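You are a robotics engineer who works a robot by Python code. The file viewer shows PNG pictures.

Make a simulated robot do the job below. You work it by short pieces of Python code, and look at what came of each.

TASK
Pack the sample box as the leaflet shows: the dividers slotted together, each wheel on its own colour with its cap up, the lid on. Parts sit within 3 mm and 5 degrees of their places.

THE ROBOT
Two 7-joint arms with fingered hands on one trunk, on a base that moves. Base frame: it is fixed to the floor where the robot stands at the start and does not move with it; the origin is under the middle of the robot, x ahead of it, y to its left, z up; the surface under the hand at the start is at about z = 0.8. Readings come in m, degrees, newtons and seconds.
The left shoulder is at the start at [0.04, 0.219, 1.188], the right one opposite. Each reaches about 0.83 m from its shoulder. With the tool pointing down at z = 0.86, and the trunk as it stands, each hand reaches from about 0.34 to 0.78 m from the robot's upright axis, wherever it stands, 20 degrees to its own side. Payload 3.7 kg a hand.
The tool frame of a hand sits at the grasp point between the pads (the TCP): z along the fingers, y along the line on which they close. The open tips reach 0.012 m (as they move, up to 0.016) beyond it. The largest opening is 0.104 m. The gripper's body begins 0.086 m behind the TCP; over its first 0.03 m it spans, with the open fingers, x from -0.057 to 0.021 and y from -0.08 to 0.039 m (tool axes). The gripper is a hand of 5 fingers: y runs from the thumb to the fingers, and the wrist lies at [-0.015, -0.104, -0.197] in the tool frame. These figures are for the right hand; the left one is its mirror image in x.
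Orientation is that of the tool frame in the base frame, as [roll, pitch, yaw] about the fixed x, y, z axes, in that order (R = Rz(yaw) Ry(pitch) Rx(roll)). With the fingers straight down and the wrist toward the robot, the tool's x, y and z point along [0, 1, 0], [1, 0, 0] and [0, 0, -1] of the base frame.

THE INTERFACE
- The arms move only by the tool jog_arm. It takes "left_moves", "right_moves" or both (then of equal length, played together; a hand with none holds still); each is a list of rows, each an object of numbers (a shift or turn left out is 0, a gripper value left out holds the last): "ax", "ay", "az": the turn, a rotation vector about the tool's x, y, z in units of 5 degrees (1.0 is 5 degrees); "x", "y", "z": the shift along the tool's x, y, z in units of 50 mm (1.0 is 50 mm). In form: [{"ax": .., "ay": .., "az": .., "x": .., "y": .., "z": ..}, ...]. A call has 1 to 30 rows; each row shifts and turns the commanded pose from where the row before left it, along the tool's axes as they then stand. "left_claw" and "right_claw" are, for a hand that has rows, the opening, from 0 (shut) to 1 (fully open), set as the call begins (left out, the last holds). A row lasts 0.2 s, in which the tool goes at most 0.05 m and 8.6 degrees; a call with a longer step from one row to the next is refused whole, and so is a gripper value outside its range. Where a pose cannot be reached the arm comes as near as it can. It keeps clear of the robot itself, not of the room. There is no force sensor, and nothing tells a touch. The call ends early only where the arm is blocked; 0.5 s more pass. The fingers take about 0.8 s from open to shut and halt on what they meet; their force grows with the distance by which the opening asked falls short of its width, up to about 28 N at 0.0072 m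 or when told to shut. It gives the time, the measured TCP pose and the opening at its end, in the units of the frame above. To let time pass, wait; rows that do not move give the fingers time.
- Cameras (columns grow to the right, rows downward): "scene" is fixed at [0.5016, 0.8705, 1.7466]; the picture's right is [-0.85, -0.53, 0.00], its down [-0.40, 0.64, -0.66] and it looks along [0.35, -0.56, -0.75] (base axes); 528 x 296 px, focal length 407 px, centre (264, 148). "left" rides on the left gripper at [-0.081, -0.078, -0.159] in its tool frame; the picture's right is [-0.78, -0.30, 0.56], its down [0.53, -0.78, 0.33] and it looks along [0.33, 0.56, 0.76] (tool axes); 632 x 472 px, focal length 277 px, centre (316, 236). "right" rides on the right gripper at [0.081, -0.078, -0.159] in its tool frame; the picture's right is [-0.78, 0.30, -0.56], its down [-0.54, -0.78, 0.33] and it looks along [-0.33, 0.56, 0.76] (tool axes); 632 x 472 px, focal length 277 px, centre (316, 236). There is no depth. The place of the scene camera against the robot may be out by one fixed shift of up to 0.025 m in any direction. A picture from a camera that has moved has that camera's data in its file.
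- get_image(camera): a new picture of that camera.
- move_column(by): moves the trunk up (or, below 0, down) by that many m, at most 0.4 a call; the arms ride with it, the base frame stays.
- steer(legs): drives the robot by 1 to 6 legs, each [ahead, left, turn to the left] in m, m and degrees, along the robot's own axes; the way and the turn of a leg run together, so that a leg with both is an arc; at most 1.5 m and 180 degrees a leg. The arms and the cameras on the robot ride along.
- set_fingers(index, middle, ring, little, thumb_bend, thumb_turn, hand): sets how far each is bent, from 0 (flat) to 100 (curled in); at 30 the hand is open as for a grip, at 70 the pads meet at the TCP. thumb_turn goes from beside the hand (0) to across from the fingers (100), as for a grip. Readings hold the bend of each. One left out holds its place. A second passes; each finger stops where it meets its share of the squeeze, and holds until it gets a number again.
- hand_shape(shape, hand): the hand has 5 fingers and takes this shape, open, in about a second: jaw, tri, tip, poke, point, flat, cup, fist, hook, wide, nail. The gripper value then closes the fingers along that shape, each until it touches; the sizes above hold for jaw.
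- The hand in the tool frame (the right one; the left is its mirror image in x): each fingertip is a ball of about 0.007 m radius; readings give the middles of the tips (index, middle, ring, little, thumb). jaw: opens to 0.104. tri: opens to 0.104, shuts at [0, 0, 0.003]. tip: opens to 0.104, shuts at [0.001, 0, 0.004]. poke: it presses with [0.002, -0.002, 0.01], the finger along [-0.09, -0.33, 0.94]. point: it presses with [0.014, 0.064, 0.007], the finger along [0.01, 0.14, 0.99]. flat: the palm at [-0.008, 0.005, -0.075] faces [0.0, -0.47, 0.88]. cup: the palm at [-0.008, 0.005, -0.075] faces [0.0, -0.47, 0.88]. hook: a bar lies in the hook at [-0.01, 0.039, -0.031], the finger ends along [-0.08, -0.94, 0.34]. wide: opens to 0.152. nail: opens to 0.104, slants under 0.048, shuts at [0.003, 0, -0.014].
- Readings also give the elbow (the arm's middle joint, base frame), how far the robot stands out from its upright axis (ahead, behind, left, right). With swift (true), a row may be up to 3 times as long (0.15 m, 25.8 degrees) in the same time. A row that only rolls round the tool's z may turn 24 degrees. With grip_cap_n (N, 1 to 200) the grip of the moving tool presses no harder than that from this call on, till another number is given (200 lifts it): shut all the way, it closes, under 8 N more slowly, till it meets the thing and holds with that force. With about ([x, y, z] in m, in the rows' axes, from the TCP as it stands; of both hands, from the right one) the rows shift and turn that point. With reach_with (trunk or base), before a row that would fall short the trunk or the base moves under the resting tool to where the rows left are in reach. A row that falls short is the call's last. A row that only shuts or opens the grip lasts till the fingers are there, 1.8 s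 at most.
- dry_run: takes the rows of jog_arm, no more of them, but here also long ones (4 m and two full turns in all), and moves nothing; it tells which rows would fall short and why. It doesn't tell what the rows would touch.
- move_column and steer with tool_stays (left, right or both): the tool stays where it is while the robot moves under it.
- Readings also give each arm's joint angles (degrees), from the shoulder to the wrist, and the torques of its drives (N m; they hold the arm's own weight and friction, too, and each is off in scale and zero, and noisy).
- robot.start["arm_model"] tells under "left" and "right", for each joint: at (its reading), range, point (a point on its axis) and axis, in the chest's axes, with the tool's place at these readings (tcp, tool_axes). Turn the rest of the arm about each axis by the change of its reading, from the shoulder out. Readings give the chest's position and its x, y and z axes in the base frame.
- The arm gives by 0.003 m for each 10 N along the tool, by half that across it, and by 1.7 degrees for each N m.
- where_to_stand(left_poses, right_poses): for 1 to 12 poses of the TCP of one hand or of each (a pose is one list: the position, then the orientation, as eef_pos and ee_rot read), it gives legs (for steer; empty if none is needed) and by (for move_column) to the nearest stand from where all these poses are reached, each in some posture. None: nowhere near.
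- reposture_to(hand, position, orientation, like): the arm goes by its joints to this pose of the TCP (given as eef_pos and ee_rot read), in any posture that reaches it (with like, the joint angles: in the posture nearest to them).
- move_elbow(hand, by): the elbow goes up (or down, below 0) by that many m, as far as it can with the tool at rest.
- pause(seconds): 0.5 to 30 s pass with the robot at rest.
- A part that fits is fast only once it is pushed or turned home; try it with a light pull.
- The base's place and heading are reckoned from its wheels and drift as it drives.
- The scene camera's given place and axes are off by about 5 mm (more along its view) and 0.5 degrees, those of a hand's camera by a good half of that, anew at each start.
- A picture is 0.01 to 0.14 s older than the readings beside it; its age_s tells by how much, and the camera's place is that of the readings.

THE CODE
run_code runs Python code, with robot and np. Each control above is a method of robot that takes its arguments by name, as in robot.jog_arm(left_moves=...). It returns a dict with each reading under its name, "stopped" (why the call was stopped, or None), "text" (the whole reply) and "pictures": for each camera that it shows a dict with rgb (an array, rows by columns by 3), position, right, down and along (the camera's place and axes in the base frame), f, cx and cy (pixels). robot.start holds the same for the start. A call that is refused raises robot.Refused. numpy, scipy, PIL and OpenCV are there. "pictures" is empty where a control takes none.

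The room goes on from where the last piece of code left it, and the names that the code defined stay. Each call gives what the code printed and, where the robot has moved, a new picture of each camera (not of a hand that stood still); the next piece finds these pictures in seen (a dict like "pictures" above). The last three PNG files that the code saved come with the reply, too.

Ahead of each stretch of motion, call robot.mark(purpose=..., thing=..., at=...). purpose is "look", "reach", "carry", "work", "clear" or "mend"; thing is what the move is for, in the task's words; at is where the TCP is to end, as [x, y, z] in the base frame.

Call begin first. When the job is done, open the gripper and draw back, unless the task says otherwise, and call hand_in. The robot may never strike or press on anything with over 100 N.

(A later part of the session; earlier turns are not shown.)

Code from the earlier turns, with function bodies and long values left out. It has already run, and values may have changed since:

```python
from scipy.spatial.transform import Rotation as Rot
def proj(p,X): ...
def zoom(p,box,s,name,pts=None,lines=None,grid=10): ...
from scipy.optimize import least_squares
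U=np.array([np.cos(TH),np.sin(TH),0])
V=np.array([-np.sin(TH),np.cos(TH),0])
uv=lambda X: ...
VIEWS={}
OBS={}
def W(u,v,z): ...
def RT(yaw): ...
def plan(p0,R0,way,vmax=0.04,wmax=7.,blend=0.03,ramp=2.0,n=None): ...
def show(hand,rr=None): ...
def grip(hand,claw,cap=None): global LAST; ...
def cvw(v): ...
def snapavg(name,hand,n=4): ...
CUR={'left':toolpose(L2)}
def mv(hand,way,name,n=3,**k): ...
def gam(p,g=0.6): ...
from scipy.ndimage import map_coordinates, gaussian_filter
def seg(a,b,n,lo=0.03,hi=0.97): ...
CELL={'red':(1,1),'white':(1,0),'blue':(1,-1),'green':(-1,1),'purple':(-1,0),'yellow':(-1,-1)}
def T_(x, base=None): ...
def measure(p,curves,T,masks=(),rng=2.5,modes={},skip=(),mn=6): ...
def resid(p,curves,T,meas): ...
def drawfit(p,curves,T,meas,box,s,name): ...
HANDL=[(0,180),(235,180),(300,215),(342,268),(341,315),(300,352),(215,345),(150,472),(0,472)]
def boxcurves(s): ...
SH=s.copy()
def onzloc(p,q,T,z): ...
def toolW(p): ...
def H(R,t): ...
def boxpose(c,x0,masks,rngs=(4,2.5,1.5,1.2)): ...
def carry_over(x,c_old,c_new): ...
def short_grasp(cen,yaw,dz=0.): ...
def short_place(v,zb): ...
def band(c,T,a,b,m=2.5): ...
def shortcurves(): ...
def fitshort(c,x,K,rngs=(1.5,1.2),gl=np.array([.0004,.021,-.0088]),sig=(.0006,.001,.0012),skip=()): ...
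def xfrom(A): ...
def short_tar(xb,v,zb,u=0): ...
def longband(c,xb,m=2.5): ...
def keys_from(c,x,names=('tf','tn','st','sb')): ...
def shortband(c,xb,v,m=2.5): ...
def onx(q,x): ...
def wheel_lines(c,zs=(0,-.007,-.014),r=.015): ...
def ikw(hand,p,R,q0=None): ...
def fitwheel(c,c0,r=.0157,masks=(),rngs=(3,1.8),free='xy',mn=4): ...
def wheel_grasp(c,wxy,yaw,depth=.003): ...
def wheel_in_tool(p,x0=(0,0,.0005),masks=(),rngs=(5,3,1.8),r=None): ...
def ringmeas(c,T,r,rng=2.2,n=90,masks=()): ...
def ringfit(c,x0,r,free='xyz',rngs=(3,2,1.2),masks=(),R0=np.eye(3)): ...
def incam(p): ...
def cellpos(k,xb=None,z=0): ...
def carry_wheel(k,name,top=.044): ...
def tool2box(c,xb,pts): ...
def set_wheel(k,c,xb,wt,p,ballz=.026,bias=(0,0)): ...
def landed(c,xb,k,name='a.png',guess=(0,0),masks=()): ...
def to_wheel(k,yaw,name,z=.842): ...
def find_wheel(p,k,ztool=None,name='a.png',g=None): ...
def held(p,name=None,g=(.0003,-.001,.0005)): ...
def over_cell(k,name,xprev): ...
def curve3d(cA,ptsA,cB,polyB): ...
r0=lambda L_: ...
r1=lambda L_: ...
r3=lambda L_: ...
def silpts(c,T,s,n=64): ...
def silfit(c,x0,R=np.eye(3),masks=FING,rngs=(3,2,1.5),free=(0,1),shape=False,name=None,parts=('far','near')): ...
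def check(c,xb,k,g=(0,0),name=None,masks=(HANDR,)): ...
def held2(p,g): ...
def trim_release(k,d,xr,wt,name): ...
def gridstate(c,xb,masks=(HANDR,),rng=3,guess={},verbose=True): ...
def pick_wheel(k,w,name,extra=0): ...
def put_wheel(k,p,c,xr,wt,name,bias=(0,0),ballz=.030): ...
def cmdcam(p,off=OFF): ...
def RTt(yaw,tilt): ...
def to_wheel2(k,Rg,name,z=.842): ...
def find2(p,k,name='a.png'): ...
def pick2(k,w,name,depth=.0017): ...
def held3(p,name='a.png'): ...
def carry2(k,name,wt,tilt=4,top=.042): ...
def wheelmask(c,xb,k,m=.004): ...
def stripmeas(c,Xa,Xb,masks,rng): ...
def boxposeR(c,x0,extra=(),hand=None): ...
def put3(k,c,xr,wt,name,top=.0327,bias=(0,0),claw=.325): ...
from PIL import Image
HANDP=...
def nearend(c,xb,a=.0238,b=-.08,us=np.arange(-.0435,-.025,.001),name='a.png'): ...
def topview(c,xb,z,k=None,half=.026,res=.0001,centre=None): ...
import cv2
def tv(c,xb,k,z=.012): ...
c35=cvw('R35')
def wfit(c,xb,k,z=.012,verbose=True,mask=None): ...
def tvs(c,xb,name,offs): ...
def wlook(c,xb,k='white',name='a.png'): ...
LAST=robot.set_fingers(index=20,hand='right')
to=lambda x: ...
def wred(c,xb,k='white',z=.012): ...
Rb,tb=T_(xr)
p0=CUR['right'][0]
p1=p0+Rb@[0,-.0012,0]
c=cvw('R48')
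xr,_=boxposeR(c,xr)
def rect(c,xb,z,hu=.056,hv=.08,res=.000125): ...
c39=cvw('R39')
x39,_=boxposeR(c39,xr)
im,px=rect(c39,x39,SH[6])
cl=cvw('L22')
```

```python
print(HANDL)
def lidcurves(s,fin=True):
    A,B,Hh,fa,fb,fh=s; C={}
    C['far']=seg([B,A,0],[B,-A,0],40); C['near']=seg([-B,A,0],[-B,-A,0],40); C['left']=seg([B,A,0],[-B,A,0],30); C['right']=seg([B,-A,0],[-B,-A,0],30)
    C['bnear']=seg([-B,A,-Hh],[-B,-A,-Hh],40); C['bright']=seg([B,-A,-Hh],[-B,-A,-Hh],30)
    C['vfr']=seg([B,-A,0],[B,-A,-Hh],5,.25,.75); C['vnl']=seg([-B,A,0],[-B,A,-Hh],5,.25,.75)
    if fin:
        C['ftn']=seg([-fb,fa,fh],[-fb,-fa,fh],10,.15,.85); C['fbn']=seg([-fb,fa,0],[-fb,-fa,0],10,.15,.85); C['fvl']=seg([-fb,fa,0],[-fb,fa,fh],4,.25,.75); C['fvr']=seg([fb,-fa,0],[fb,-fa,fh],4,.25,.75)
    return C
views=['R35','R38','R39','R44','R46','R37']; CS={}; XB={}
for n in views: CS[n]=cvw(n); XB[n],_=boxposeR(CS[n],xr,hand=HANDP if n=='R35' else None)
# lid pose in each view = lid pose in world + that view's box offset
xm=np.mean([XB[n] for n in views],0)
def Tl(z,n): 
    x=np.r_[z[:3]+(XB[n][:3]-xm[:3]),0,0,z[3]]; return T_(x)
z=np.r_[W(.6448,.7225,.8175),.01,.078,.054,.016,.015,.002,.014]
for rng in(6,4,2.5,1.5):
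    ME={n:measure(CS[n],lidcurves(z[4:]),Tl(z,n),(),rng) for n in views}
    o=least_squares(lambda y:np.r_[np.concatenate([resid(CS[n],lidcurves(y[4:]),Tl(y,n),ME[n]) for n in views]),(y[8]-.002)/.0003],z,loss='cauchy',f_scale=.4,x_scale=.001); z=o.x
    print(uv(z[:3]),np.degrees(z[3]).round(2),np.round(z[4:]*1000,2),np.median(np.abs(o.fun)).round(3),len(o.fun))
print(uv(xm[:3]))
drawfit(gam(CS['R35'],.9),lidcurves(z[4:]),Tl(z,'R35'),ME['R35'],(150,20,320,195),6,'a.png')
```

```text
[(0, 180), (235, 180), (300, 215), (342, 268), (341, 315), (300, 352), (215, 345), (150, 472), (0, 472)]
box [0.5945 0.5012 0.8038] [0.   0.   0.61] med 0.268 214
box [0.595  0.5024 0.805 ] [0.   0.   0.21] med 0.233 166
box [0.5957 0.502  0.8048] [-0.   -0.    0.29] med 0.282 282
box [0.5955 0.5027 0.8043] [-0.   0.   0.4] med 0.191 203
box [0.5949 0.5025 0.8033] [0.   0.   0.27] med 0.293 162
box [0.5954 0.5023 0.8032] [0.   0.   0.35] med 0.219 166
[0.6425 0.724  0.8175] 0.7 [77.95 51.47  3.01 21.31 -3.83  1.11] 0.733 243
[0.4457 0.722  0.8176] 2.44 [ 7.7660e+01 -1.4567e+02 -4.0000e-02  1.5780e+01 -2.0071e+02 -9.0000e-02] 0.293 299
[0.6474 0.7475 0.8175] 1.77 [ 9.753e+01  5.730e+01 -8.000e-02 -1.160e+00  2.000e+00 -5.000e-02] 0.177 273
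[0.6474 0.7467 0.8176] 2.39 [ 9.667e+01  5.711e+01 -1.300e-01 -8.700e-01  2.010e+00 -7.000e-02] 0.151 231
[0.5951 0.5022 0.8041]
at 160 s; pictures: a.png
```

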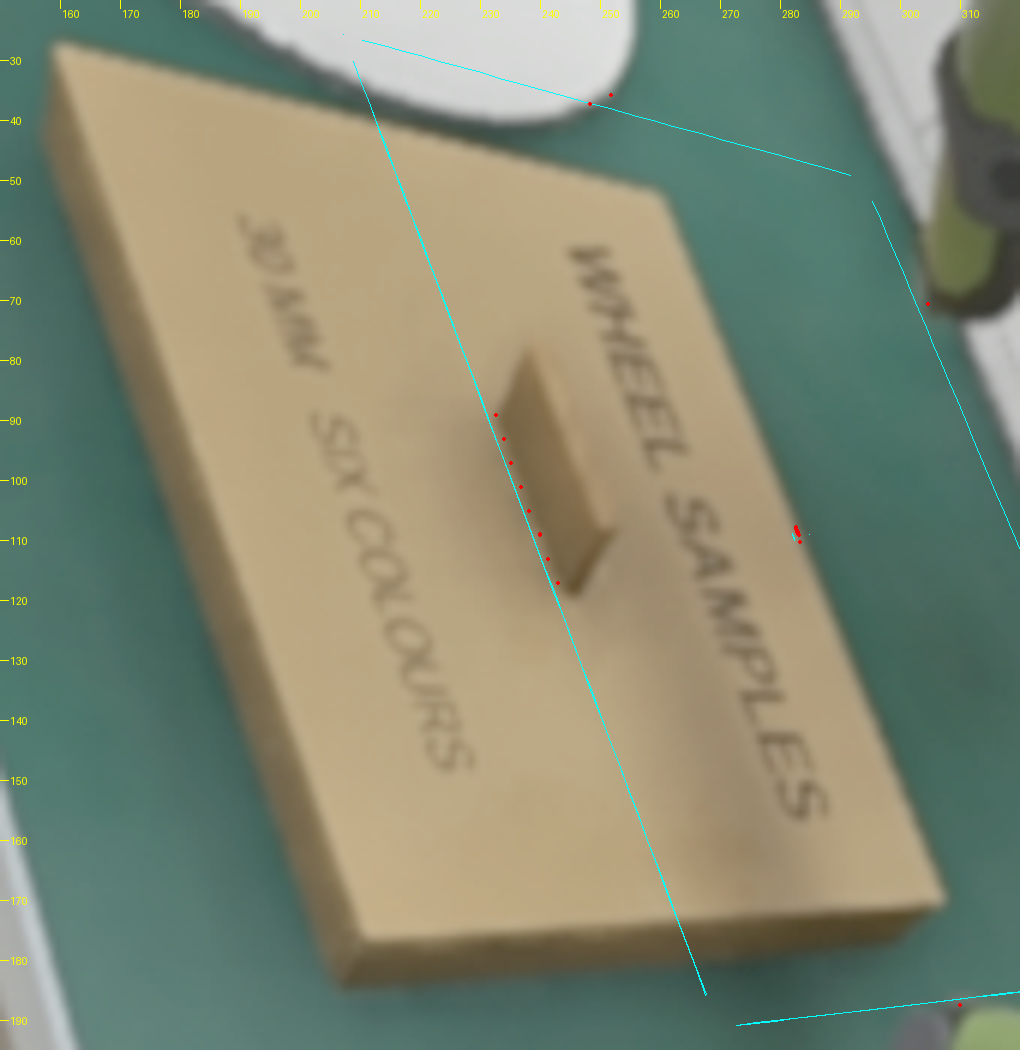

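```python
LP={'R35':[((-1,1,0),(159.2,27.0)),((1,1,0),(260.3,52.2)),((1,-1,0),(307.8,170.3)),((-1,-1,0),(210.5,176.7)),((-1,-1,-1),(206.5,185.2)),((1,-1,-1),(300.3,176.8)),((-1,1,-1),(157.2,43.3)),
 (('f',-1,1,1),(238,77.8)),(('f',-1,1,0),(232.8,89.7)),(('f',-1,-1,0),(244.3,120)),(('f',1,-1,1),(253.3,107.7))],
'R38':[((1,1,0),(267.5,5.8)),((1,-1,0),(321.7,137.7)),((-1,-1,0),(211.2,134)),((-1,-1,-1),(205.8,146.8)),((1,-1,-1),(311.3,147)),(('f',-1,1,1),(243.3,23.7)),(('f',-1,1,0),(236.8,40.8)),(('f',-1,-1,0),(250,74.7)),(('f',1,-1,1),(260.7,59.3))],
'L22':[((1,-1,0),(418.5,271)),((-1,-1,0),(507.5,409)),(('f',1,-1,1),(379.7,361)),(('f',-1,-1,1),(381.4,365)),(('f',1,-1,0),(387.7,361)),(('f',-1,-1,0),(389.2,365)),(('f',1,1,1),(342.8,379.3))]}
CS['L22']=cl
def lpt(k,s): return np.array(k[1:])*[s[4],s[3],s[5]] if k[0]=='f' else np.array(k)*[s[1],s[0],s[2]]
def f(y):
    out=[]
    for m,n in enumerate(LP):
        R,t=T_(np.r_[y[6+4*m:9+4*m],0,0,y[9+4*m]]); out.append((proj(CS[n],np.array([lpt(k,y[:6]) for k,_ in LP[n]])@R.T+t)-np.array([q for _,q in LP[n]])).ravel())
    return np.r_[np.concatenate(out),(y[0]-.078)/.0001]
y0=np.r_[.078,.054,.016,.015,.002,.014,np.tile(np.r_[W(.6448,.7235,.818),.01],3)]
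o=least_squares(f,y0,x_scale=.001); y=o.x; print(np.round(y[:6]*1000,2),np.round(o.fun,1))
for m,n in enumerate(LP): print(n,uv(y[6+4*m:9+4*m]),np.degrees(y[9+4*m]).round(2))
LS=y[:6].copy(); xl=np.r_[y[14:17],0,0,y[17]]
drawfit(gam(cl,.9),lidcurves(LS),T_(xl),{},(270,255,520,472),4,'a.png')
```

```text
[78.   53.83 16.71 17.7   1.49 17.06] [ 0.2  0.4 -0.   0.1 -0.2 -0.2  0.8 -0.1 -0.1  0.5 -0.5  0.7  0.1 -0.5
  0.4 -0.9 -0.1 -0.  -0.3 -0.4 -0.2  0.6 -0.1  0.3  0.  -0.4  0.2 -0.5
 -0.2  0.   1.   0.2  0.1 -0.2 -0.3  0.3 -0.4  0.2 -0.2  0.2 -0.1 -0.5
 -0.2  0.2 -0.1  0.2 -0.1  0.1 -0.1  0.1  0.1 -0.2  0.6  0.   0. ]
R35 [0.5935 0.7451 0.816 ] 2.33
R38 [0.5933 0.7461 0.8168] 2.13
L22 [0.595  0.7482 0.8184] 2.45
at 160 s; pictures: a.png
```

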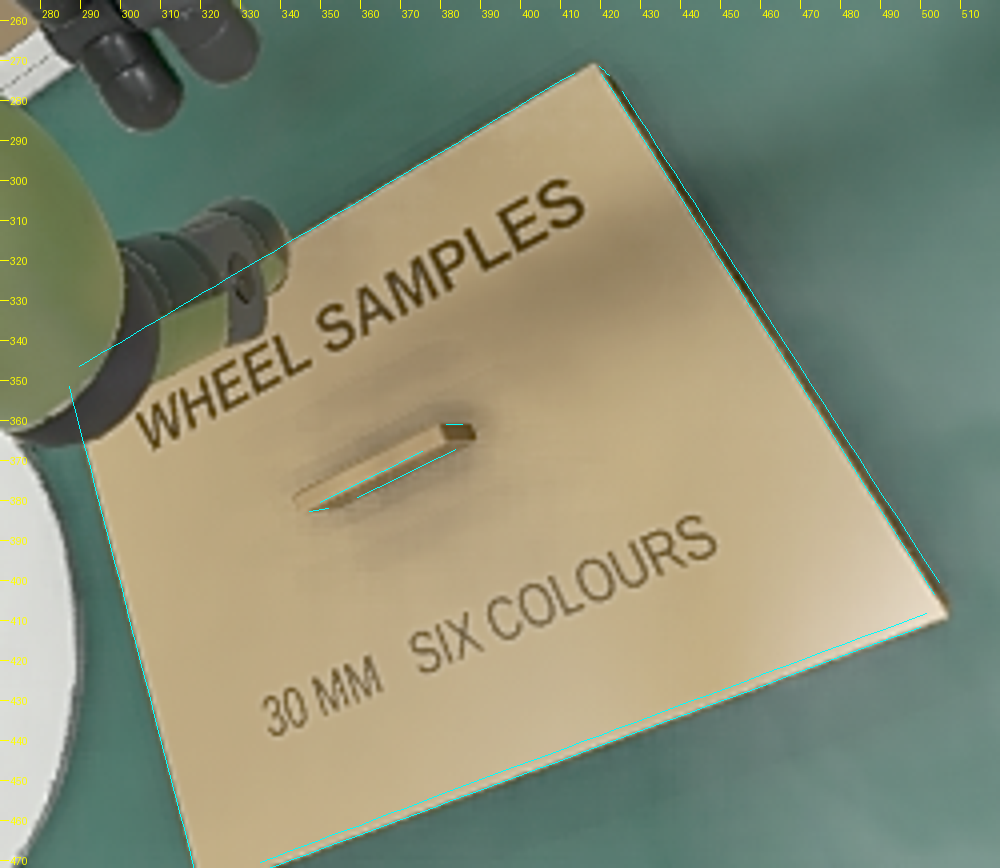

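```python
print(list(VIEWS)); print(U,V,uv(W(.6,.7,.8)))
s0=robot.start['pictures']['scene']; s1=snapavg('S_now','scene',4)
a=np.array(Image.fromarray(s0['rgb']).crop((140,140,360,296)).resize((660,468),Image.BICUBIC)); b=np.array(Image.fromarray(s1['rgb']).crop((140,140,360,296)).resize((660,468),Image.BICUBIC))
Image.fromarray(np.hstack([a,b])).save('a.png')
print({k:v for k,v in OBS.items() if 'lid' in str(k)} if isinstance(OBS,dict) else [o_ for o_ in OBS if 'lid' in str(o_)])
```

```text
['L0', 'R0', 'S0', 'L1', 'R1', 'S1', 'L2', 'L3', 'L4', 'L5', 'L6', 'L7', 'L8', 'L9', 'S2', 'L10', 'L11', 'L12', 'L13', 'L14', 'L15', 'L16', 'L17', 'L18', 'L19', 'L20', 'R2', 'L21', 'R3', 'S3', 'R4', 'R5', 'R6', 'R7', 'R8', 'R9', 'R10', 'R11', 'R12a', 'R12', 'R13', 'R14', 'R15', 'R16a', 'R16b', 'R16', 'R17', 'R18', 'R19', 'S4', 'R20', 'R21', 'R22a', 'R22', 'R23', 'R24', 'R25', 'R26', 'R27a', 'R27', 'R28', 'R29', 'R30', 'R31', 'R32a', 'R32', 'R32b', 'R33', 'R34', 'L22', 'R35', 'R36', 'R37', 'R38', 'R39', 'R40', 'R41', 'R42', 'R43', 'R44', 'R45', 'R46', 'R47', 'R48']
[ 0.93169123 -0.36325123  0.        ] [0.36325123 0.93169123 0.        ] [0.6 0.7 0.8]
{'lid_c': {'L0': (307.25, 176.25), 'S0': (244.5, 188.2), 'L1': (419.57142857142856, 284.42857142857144), 'L2': (349.0, 439.3333333333333)}, 'lid_d': {'L1': (463.0, 361.1428571428571), 'S0': (267.0, 214.7)}, 'lid_b': {'L1': (333.0, 329.7142857142857), 'S0': (196.4, 216.6)}}
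at 160 s; pictures: a.png
```

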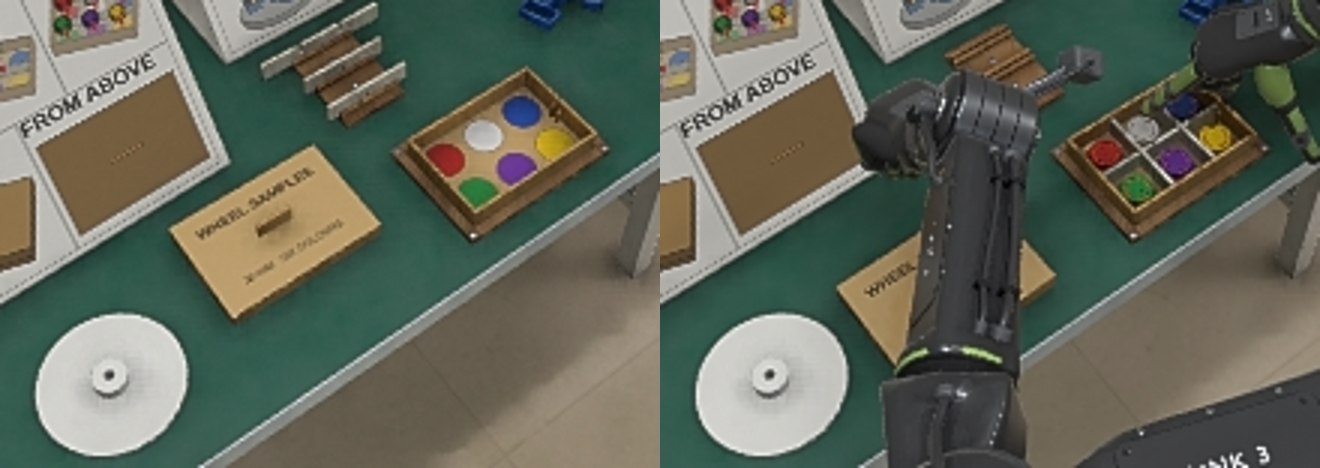

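```python
ims=[]
for n in('S0','S1','S2','S3','S4'):
    im=Image.fromarray(VIEWS[n]['rgb']).crop((140,140,360,296)).resize((440,312),Image.BICUBIC); ims.append(np.array(im))
ims.append(np.array(Image.fromarray(s1['rgb']).crop((140,140,360,296)).resize((440,312),Image.BICUBIC)))
Image.fromarray(np.vstack([np.hstack(ims[:3]),np.hstack(ims[3:])])).save('a.png')
old=T_(np.r_[W(.6448,.7245,.819),0,0,.0105]); new=T_(xl); ims=[]
from PIL import ImageDraw
names=[n for n in VIEWS if n[0]=='L'][1:22]
for n in names:
    cc=cvw(n); im=Image.fromarray(cc['rgb']); d=ImageDraw.Draw(im)
    for T,col in((old,(255,0,0)),(new,(0,255,255))):
        X=np.array([[1,1,0],[1,-1,0],[-1,-1,0],[-1,1,0],[1,1,0]])*[.054,.078,0]@T[0].T+T[1]; d.line([tuple(q) for q in proj(cc,X)],fill=col,width=2)
    d.text((5,5),n,fill=(255,255,0)); ims.append(np.array(im.resize((316,236))))
ims+= [np.zeros_like(ims[0])]*(24-len(ims))
Image.fromarray(np.vstack([np.hstack(ims[i*4:i*4+4]) for i in range(6)])).save('b.png'); print(names)
```

```text
['L1', 'L2', 'L3', 'L4', 'L5', 'L6', 'L7', 'L8', 'L9', 'L10', 'L11', 'L12', 'L13', 'L14', 'L15', 'L16', 'L17', 'L18', 'L19', 'L20', 'L21']
at 160 s; pictures: a.png, b.png
```

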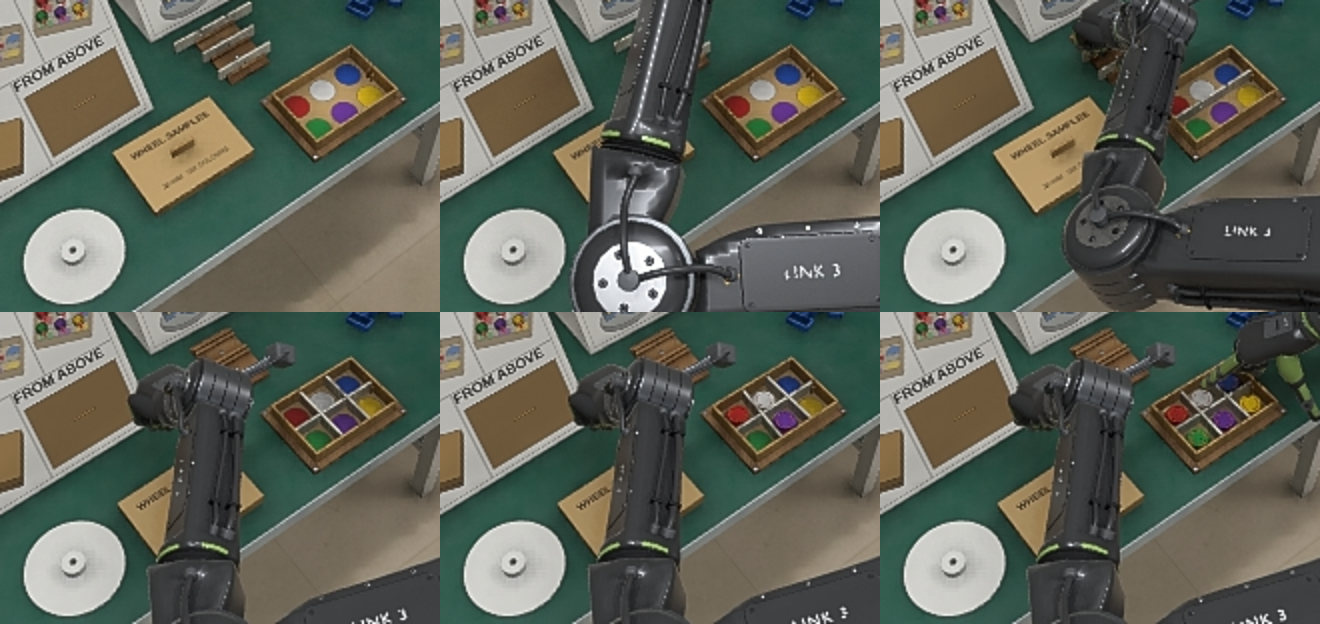

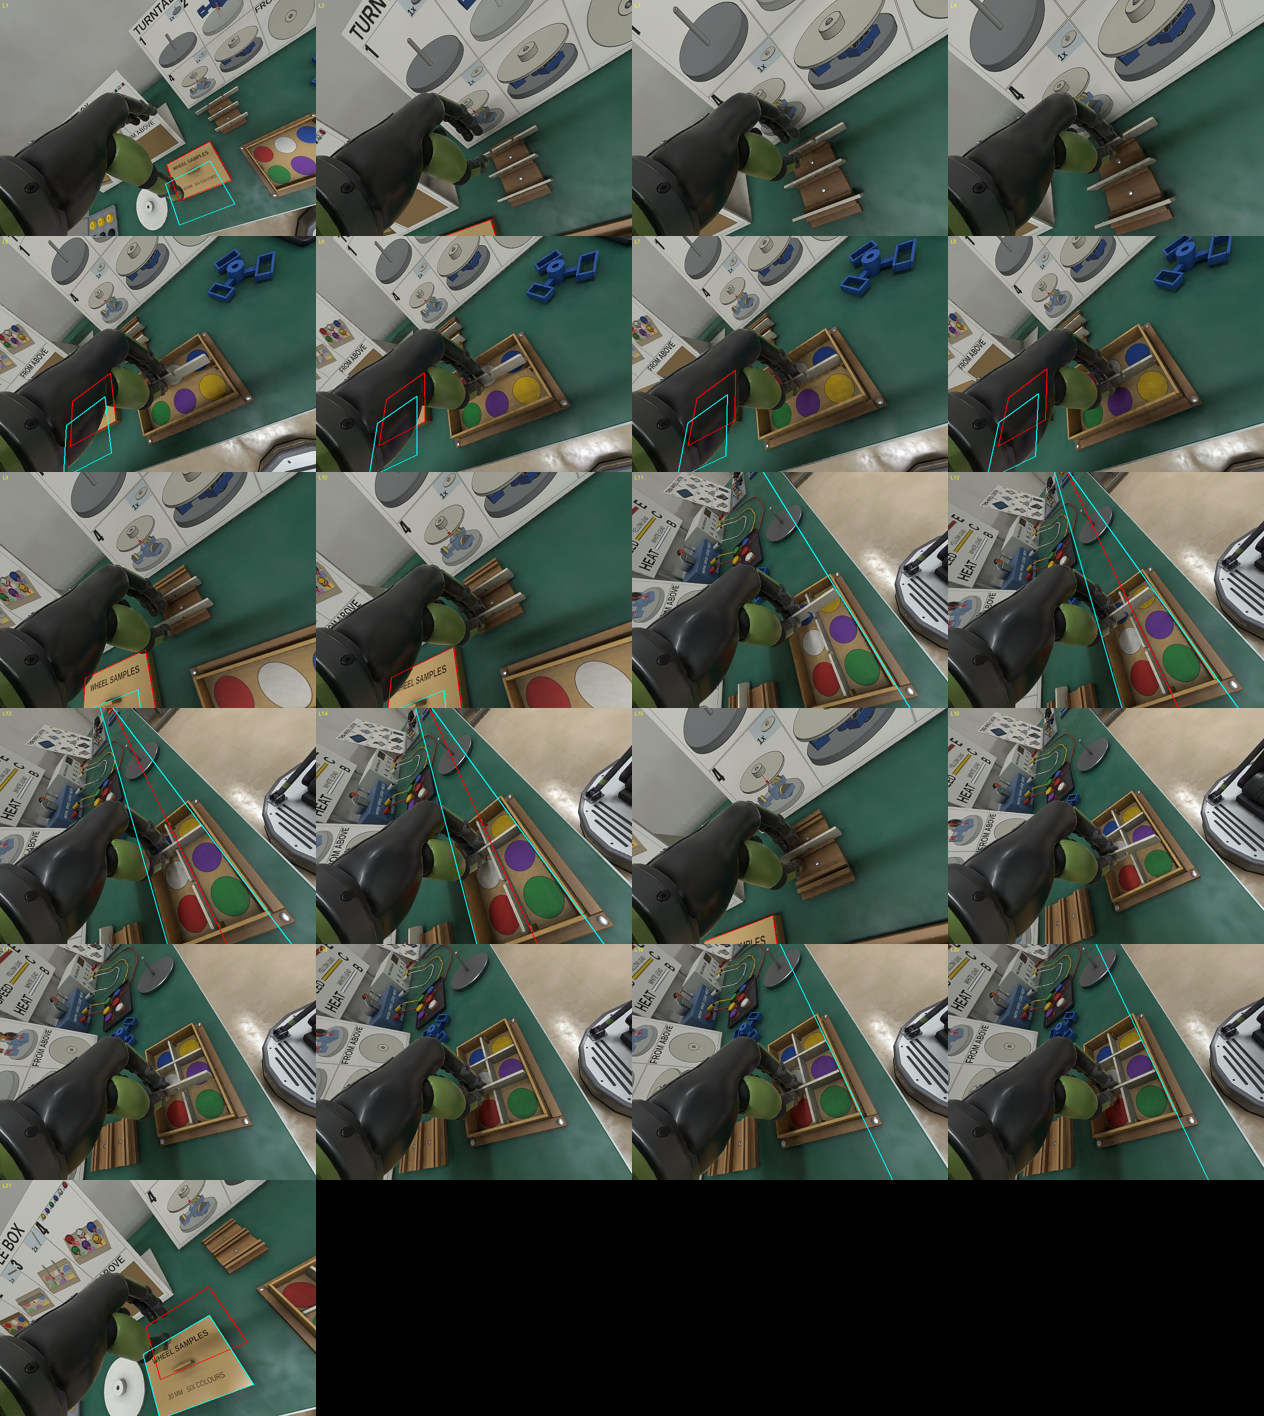

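```python
def lidpose(c,x0,keys,masks=(),rngs=(2.5,1.5,1.2),tilt=.0003,mn=5,pri=None):
    C={k:v for k,v in lidcurves(LS).items() if k in keys}; x=np.array(x0,float)
    for rng in rngs:
        me=measure(c,C,T_(x),masks,rng,mn=mn)
        o=least_squares(lambda y:np.r_[resid(c,C,T_(y),me),(y[3:5]-x0[3:5])/tilt,[] if pri is None else (y[:3]-x0[:3])/pri],x,loss='cauchy',f_scale=.4,x_scale=.001); x=o.x
    print('lid',uv(x[:3]),np.round(uv(np.degrees(x[3:])),2),'med',np.median(np.abs(o.fun)).round(3),{k:len(v[0]) for k,v in me.items()}); return x,me
xl,me=lidpose(cl,xl,('far','near','left','bright','ftn'),[HANDL])
drawfit(gam(cl,.9),lidcurves(LS),T_(xl),me,(270,255,520,472),4,'a.png')
t,R=toolW(cl); print('tool',uv(t),'cmd',uv(CUR['left'][0]),np.round(uv(Rot.from_matrix(R@CUR['left'][1].T).as_rotvec(degrees=True)),2))
```

```text
lid [0.5948 0.75   0.8159] [-0.   -0.    2.45] med 0.145 {'far': 23, 'near': 33, 'left': 25, 'bright': 30, 'ftn': 10}
tool [0.6411 0.7253 0.9043] cmd [0.64   0.7245 0.905 ] [-0.09 -0.25 -0.12]
at 160 s; pictures: a.png
```

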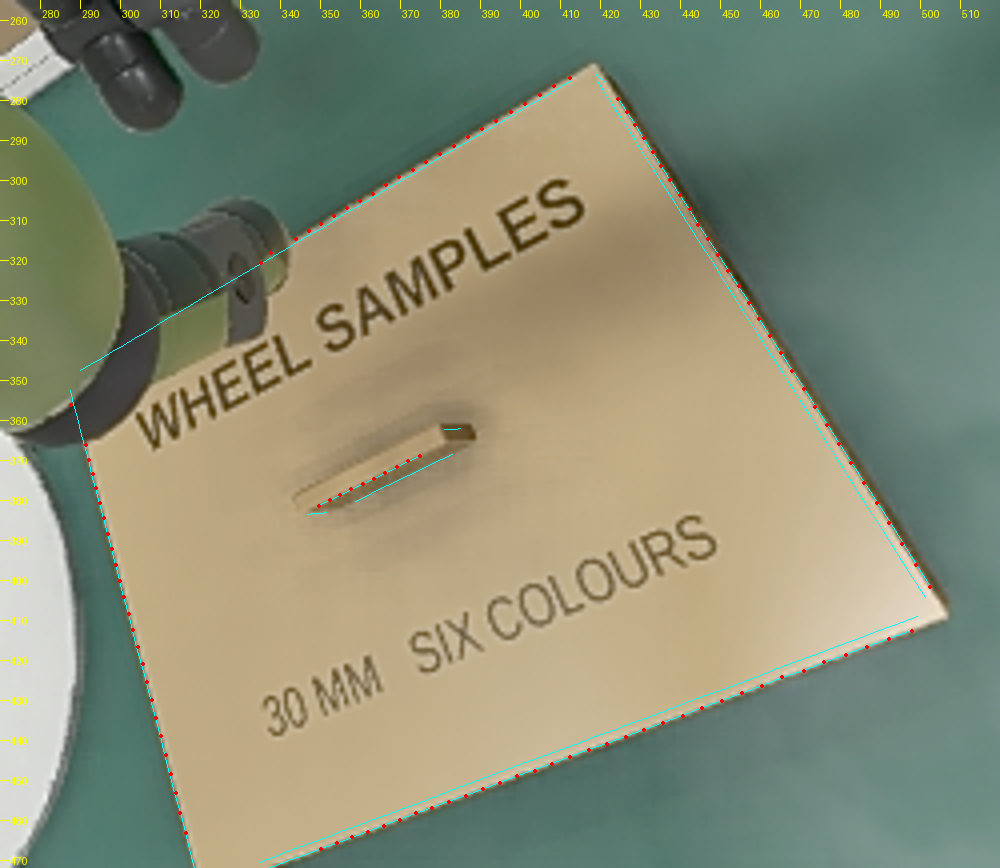

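```python
xl,me=lidpose(cl,np.r_[y[14:17],0,0,y[17]],('far','near','left','right','ftn'),[HANDL])
def mv2(wl,wr,kl={},kr={},**kw):
    global LAST
    a=plan(*CUR['left'],wl,**kl); b=plan(*CUR['right'],wr,**kr); n=max(len(a),len(b)); z0=[dict(x=0.)]
    LAST=robot.jog_arm(left_moves=a+z0*(n-len(a)),right_moves=b+z0*(n-len(b)),**kw)
    for h,w in(('left',wl),('right',wr)):
        R_=CUR[h][1]
        for q in w: R_=R_ if q[1] is None else q[1]
        CUR[h]=(np.array(w[-1][0],float),R_); show(h)
g=xl[:3]+[0,0,.0145]-np.r_[(t-CUR['left'][0])[:2],0]*.5+[0,0,.001]; yaw=np.degrees(xl[5]); print(uv(g),yaw)
wl=[(g+[0,0,.03],RT(yaw)),(g+[0,0,.004],None,.012)]; pr_=CUR['right'][0]; wr=[(pr_+[0,0,.03],None),(W(.59,.325,.88),None)]
d=robot.dry_run(left_moves=plan(*CUR['left'],wl,vmax=.025,blend=.02,n=10),right_moves=plan(*CUR['right'],wr,vmax=.035,blend=.025,n=10)); print(d['text'][:400])
```

```text
lid [0.5949 0.7482 0.818 ] [ 0.   -0.    2.44] med 0.072 {'far': 23, 'near': 33, 'left': 25, 'right': 30, 'ftn': 10}
[0.5944 0.7478 0.8335] 2.4385556722016624
every row is in reach
left fingertips at the last pose, as now bent (base frame): [[0.838, 0.467, 0.832], [0.844, 0.484, 0.832], [0.828, 0.507, 0.891], [0.83, 0.518, 0.898], [0.81, 0.487, 0.834]]
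right fingertips at the last pose, as now bent (base frame): [[0.73, 0.125, 0.884], [0.667, 0.079, 0.927], [0.67, 0.062, 0.935], [0.673, 0.051, 0.942], [0.577, 0.098, 0.896]]
at 160 s; pictures: scene
```

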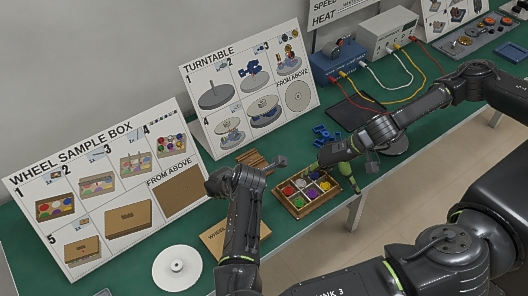

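```python
wl=[(g+[0,0,.032],RT(yaw)),(g+[0,0,.0007],None,.011)]
robot.mark(purpose='reach',thing='lid',at=g.tolist())
mv2(wl,wr,dict(vmax=.025,blend=.015),dict(vmax=.03,blend=.025))
p=snapavg('L23','left',6); cl=cvw('L23'); t,R=toolW(cl)
x2,me=lidpose(cl,xl,('far','near','right'),[HANDL],rngs=(5,2.5,1.5),pri=.002)
Rl,tl=T_(x2); print('tips in lid',np.round((np.array(LAST['left_fingertips'])[[0,1,4]]@R.T+t-tl)@Rl*1000,1))
drawfit(gam(cl,.9),lidcurves(LS),T_(x2),me,(200,130,560,472),3,'a.png')
```

```text
left t 161.7 uvz [0.5945 0.7484 0.8336] yaw 2.3 zaxis [ 0.0018 -0.0017 -1.    ] gap 0.0207 stopped None chest [0.2729, 0.3151, 1.1862]
  tips [[-0.009, 0.0162, 0.0038], [0.0096, 0.0161, 0.0041], [0.0249, -0.0066, -0.0547], [0.0367, -0.0081, -0.0625], [-0.0003, -0.0175, 0.0025]] bend [63.0, 63.0, 95.0, 96.0, 62.0, 100.0]
  q [54.3, 74.6, -78.9, 110.9, 40.2, -46.1, 57.2] tau [10.34, 3.76, 5.14, 0.73, -0.65, 0.4, 0.01]
right t 161.7 uvz [0.5887 0.3242 0.8803] yaw 45.4 zaxis [-0.0025  0.0025 -1.    ] gap 0.1413 stopped None chest [0.2729, 0.3151, 1.1862]
  tips [[0.0084, 0.0735, -0.0041], [-0.0087, -0.0032, -0.0467], [-0.0251, -0.0068, -0.0559], [-0.0369, -0.0088, -0.0617], [0.0464, -0.0777, -0.0162]] bend [20.0, 93.0, 95.0, 96.0, 3.0, 70.0]
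  q [76.5, 44.0, -94.8, 114.0, -126.0, 49.2, -143.7] tau [14.48, -0.34, 7.47, 1.24, -0.29, -0.44, 0.01]
lid [0.5941 0.7485 0.8171] [ 0.   -0.    2.46] med 0.051 {'far': 19, 'near': 40, 'right': 30}
tips in lid [[ 16.4  -8.   13.6]
 [ 16.3  10.6  13.2]
 [-17.3   0.8  14.7]]
at 162 s; pictures: scene, right, left, a.png
```

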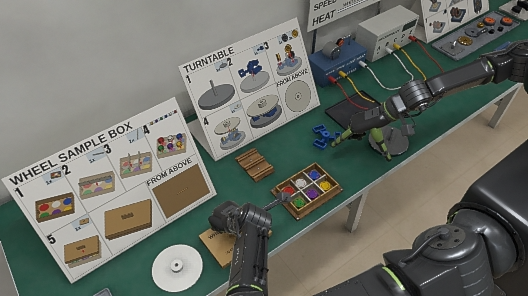

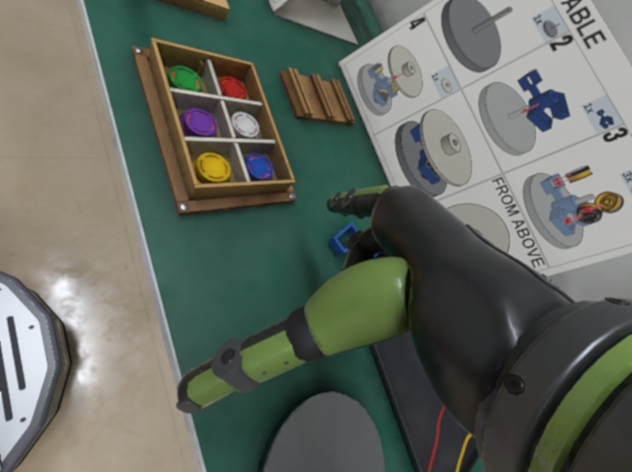

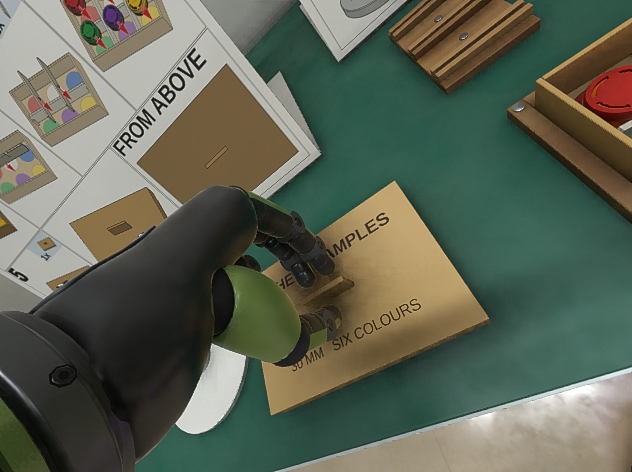

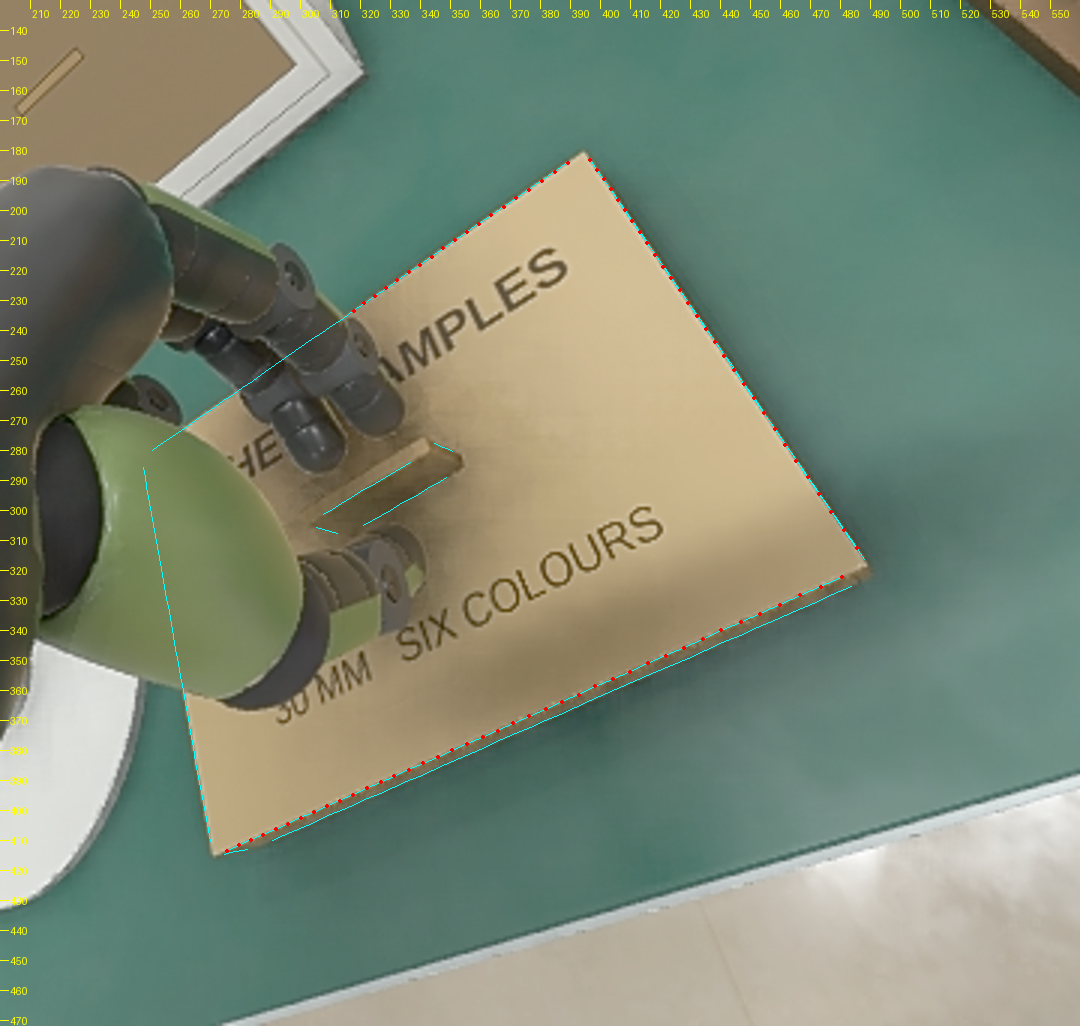

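```python
p0=CUR['left'][0]
mv('left',[(p0+Rl@[0,-.0006,-.0028],None)],None,vmax=.003)
grip('left',0.,15)
p=snapavg('L24','left',6); cl=cvw('L24'); t,R=toolW(cl)
HANDL2=np.array([(0,180),(235,180),(300,215),(342,262),(342,315),(305,362),(280,372),(215,350),(150,472),(0,472)],float)
x2,me=lidpose(cl,x2,('far','near','right','left'),[HANDL2],rngs=(5,2.5,1.5),tilt=.02)
Rl,tl=T_(x2); print('tips in lid',np.round((np.array(LAST['left_fingertips'])[[0,1,4]]@R.T+t-tl)@Rl*1000,1))
snapavg('R49','right',8); c=cvw('R49'); xr,_=boxposeR(c,xr); offs={k:wfit(c,xr,k) for k in CELL}; tvs(c,xr,'a.png',offs); gridstate(c,xr,rng=3,guess=dict(left=(.0233,0),right=(-.0247,.025)));
```

```text
left t 162.6 uvz [0.5955 0.7487 0.8287] yaw 2.3 zaxis [ 0.0018 -0.0017 -1.    ] gap 0.0207 stopped None chest [0.2729, 0.3151, 1.1862]
  tips [[-0.009, 0.0162, 0.0038], [0.0096, 0.0161, 0.0041], [0.0249, -0.0066, -0.0547], [0.0367, -0.0081, -0.0625], [-0.0003, -0.0175, 0.0025]] bend [63.0, 63.0, 95.0, 96.0, 62.0, 100.0]
  q [53.9, 74.2, -79.0, 110.5, 39.7, -45.8, 57.5] tau [11.48, 4.64, 5.2, 1.17, -0.43, 0.26, -0.03]
left t 164.1 uvz [0.5956 0.7487 0.8291] yaw 2.3 zaxis [ 0.0019 -0.0034 -1.    ] gap 0.0001 stopped None chest [0.2729, 0.3151, 1.1862]
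  tips [[-0.009, 0.0052, 0.0033], [0.0082, 0.006, 0.0035], [0.0246, -0.0063, -0.0598], [0.0364, -0.008, -0.0661], [0.0007, -0.0072, 0.0034]] bend [70.0, 70.0, 98.0, 99.0, 69.0, 100.0]
  q [53.9, 74.2, -79.0, 110.5, 39.7, -45.8, 57.5] tau [10.54, 4.44, 5.09, 1.04, -0.54, 0.45, -0.04]
lid [0.5925 0.7485 0.8177] [ 0.22  0.71 -0.6 ] med 0.051 {'far': 19, 'near': 40, 'left': 9, 'right': 30}
tips in lid [[ 6.8 -8.2  9.8]
 [ 6.8  9.   9.5]
 [-6.   0.9  9.5]]
box [0.5961 0.5027 0.8037] [-0.    0.    0.36] med 0.386 281
red [ 3.2 -1.3] |3.5| score 0.059
white [-0.1  2. ] |2.0| score 0.129
blue [-1.4 -1.3] |1.9| score 0.079
green [-1.9 -1. ] |2.1| score 0.079
purple [ 1.  -0.7] |1.2| score 0.127
yellow [0.5 0.4] |0.6| score 0.166
left centre 23.07 mm  angle -0.66 deg  n 50 span -43..43 med 0.20
right centre -24.98 mm  angle 1.02 deg  n 50 span -43..43 med 0.13
long centre 0.15 mm  angle -0.03 deg  n 56 span -66..66 med 0.11
at 164 s; pictures: scene, left, a.png
```

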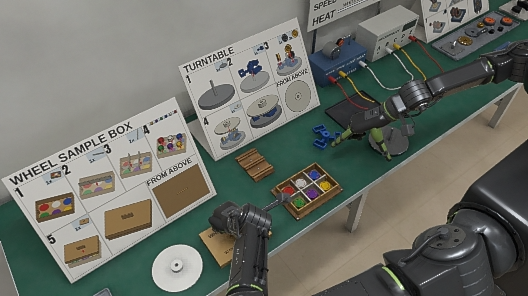

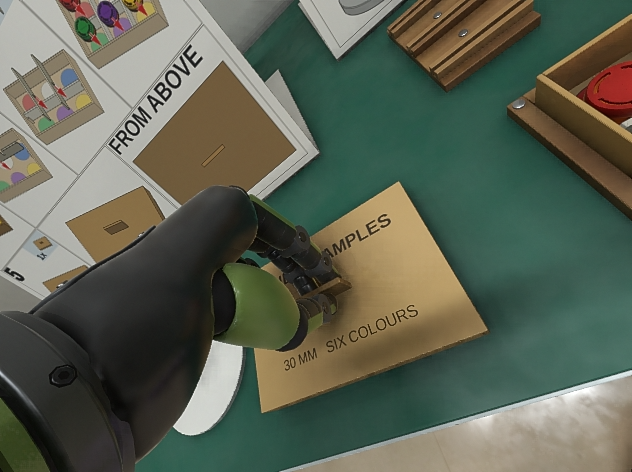

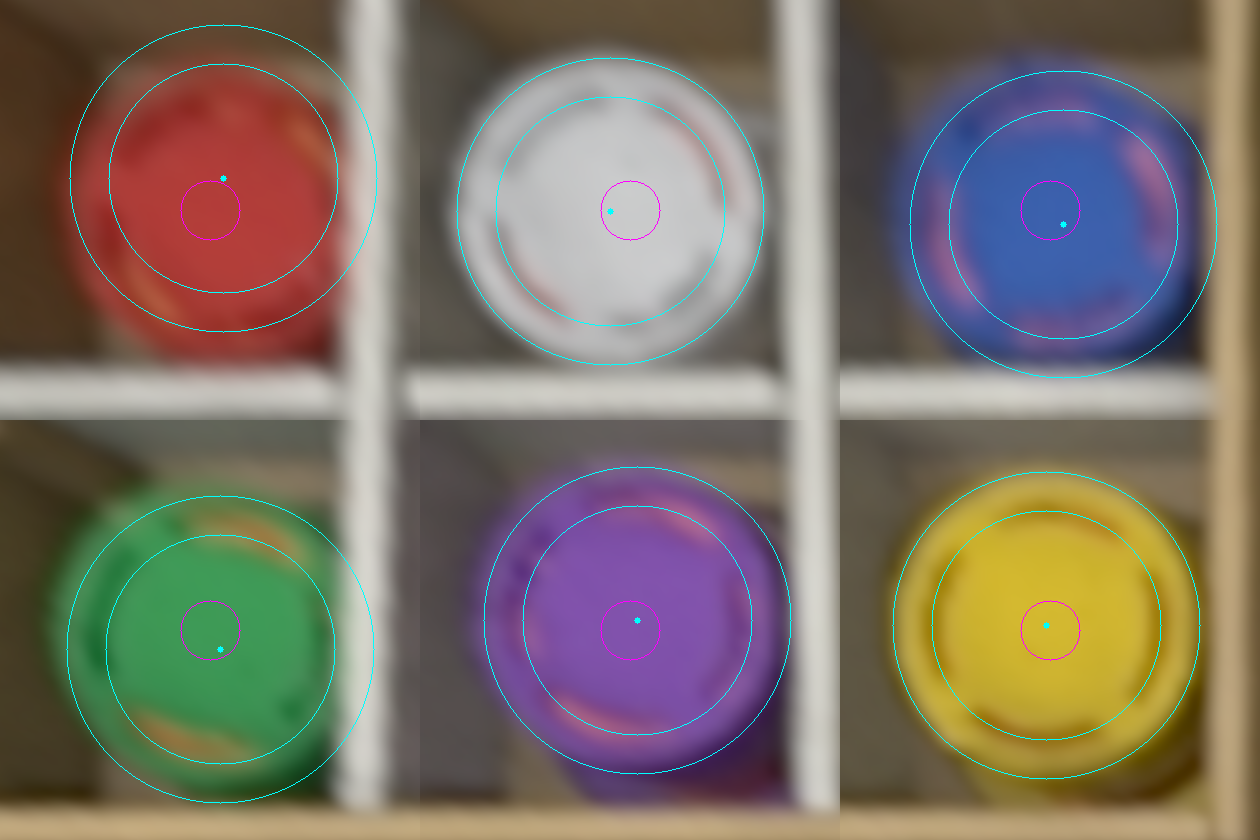

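```python
p0=CUR['left'][0]; e=W(.620,.541,.884)
robot.mark(purpose='carry',thing='lid',at=W(.597,.504,.848).tolist())
p=mv('left',[(p0+[0,0,.012],None,.008),(p0+[0,0,.056],None,.02),(e,RT(3.4),.03)],'L25',n=6,vmax=.03,blend=.03)
cl=cvw('L25'); t,R=toolW(cl)
Tin=np.linalg.inv(H(*toolW(cvw('L24'))[::-1]))@H(*T_(x2)); x0=xfrom(H(R,t)@Tin); print(x0)
x3,me=lidpose(cl,x0,('far','near','right','left'),[HANDL2],rngs=(6,3,1.5,1.2),tilt=.05)
drawfit(gam(cl,.9),lidcurves(LS),T_(x3),me,(230,130,632,472),3,'a.png')
```

```text
left t 167.7 uvz [0.6198 0.542  0.8835] yaw 3.4 zaxis [ 0.0016  0.0018 -1.    ] gap 0.0001 stopped None chest [0.273, 0.3117, 1.188]
  tips [[-0.009, 0.0052, 0.0033], [0.0082, 0.006, 0.0035], [0.0249, -0.0044, -0.0651], [0.0368, -0.0054, -0.0698], [0.0007, -0.0072, 0.0034]] bend [70.0, 70.0, 100.0, 100.0, 69.0, 100.0]
  q [63.9, 43.6, -79.8, 115.6, 33.8, -80.2, 75.5] tau [14.89, 1.61, 5.1, 1.41, -0.9, 0.23, -0.05]
  cmd [0.62  0.541 0.884] cam-cmd [-1.5  1.1 -1.2] read-cmd [-0.2  1.  -0.5] rot cam-cmd [ 0.2  -0.21  0.01]
[0.77179696 0.28048973 0.86975043 0.01248758 0.00643666 0.00928527]
lid [0.617  0.5417 0.8696] [0.93 1.08 0.24] med 0.085 {'far': 16, 'near': 40, 'left': 9, 'right': 30}
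at 168 s; pictures: scene, left, a.png
```

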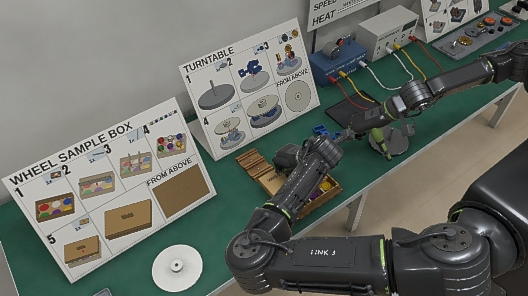

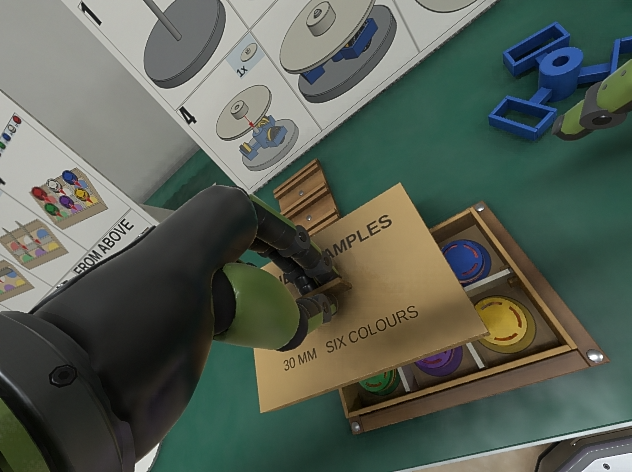

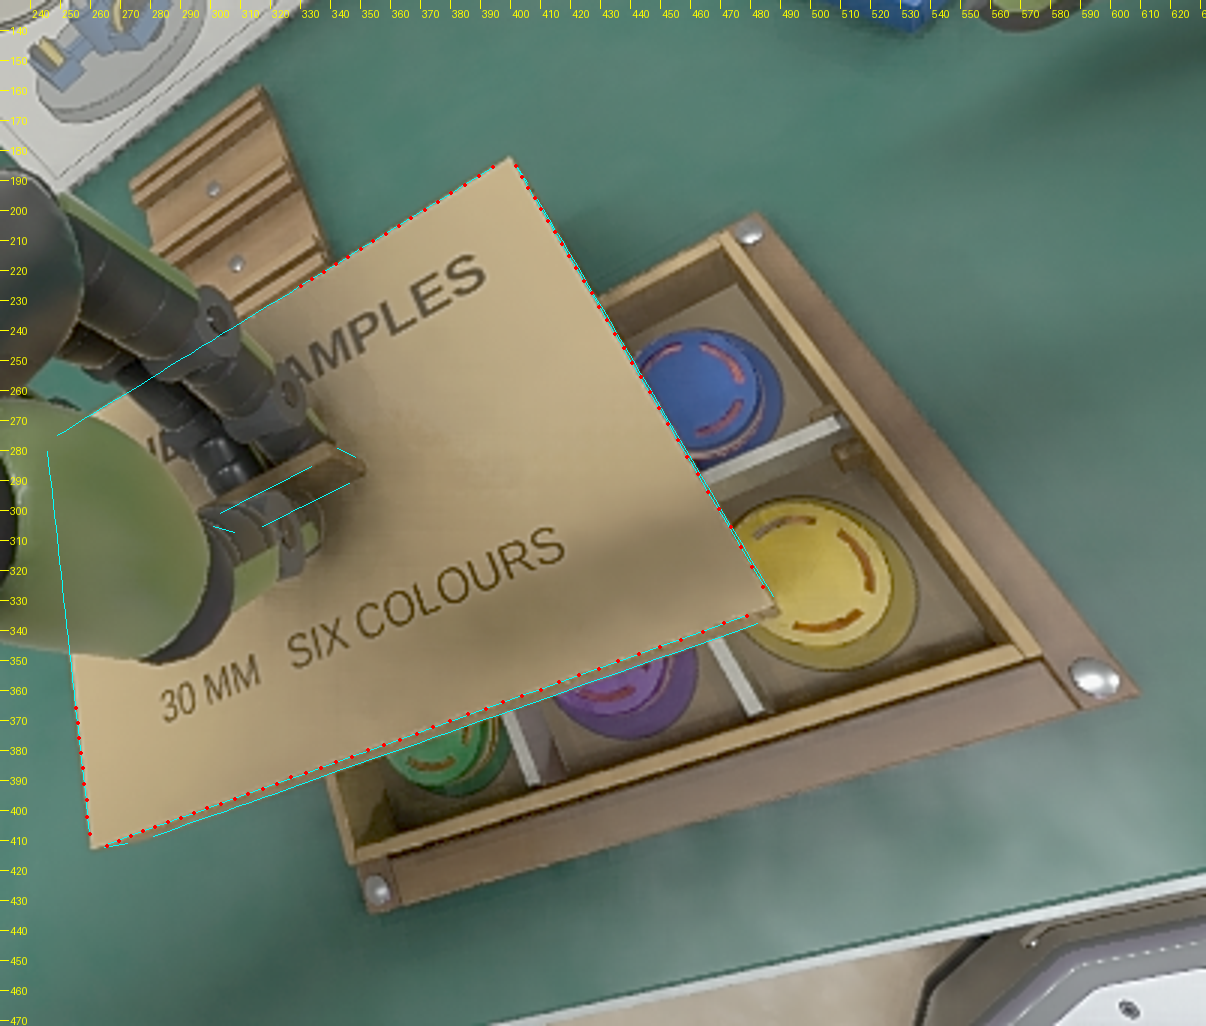

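```python
from scipy.spatial import ConvexHull
def lidmask(c,x,m=.002):
    R,t=T_(x); X=np.array([[i*(LS[1]+m),j*(LS[0]+m),k] for i in(1,-1) for j in(1,-1) for k in(m,-LS[2]-m)])@R.T+t; q=proj(c,X); return q[ConvexHull(q).vertices]
xb0=np.r_[W(.5955,.505,.806),0,0,.006]
xbl,meb=boxposeR(cl,xb0,extra=[lidmask(cl,x3)],hand=HANDL2)
drawfit(gam(cl,.9),boxcurves(SH),T_(xbl),meb,(320,190,620,440),4,'a.png')
def rel(xl_,xb_):
    Rb,tb=T_(xb_); Rl,tl=T_(xl_); d=Rb.T@(tl-tb)-[0,0,SH[6]]; print('lid top over rim (u,v,z mm)',np.round(d*1000,2),'rot',np.round(Rot.from_matrix(Rb.T@Rl).as_rotvec(degrees=True),2)); return d
rel(x3,xbl)
for k in('blue','yellow'): wfit(cl,xbl,k)
snapavg('R50','right',8); c=cvw('R50'); x3r0=x3.copy(); x3r0[:3]+=xr[:3]-xbl[:3]
drawfit(gam(c,.9),lidcurves(LS),T_(x3r0),{},(130,0,340,220),5,'b.png')
```

```text
box [0.5954 0.505  0.8042] [-0.   -0.    0.45] med 0.112 168
lid top over rim (u,v,z mm) [21.9  36.52 40.08] rot [ 0.93  1.07 -0.2 ]
blue [-0.7  0.7] |1.0| score 0.222
yellow [0.7 0.5] |0.9| score 0.195
at 168 s; pictures: a.png, b.png
```

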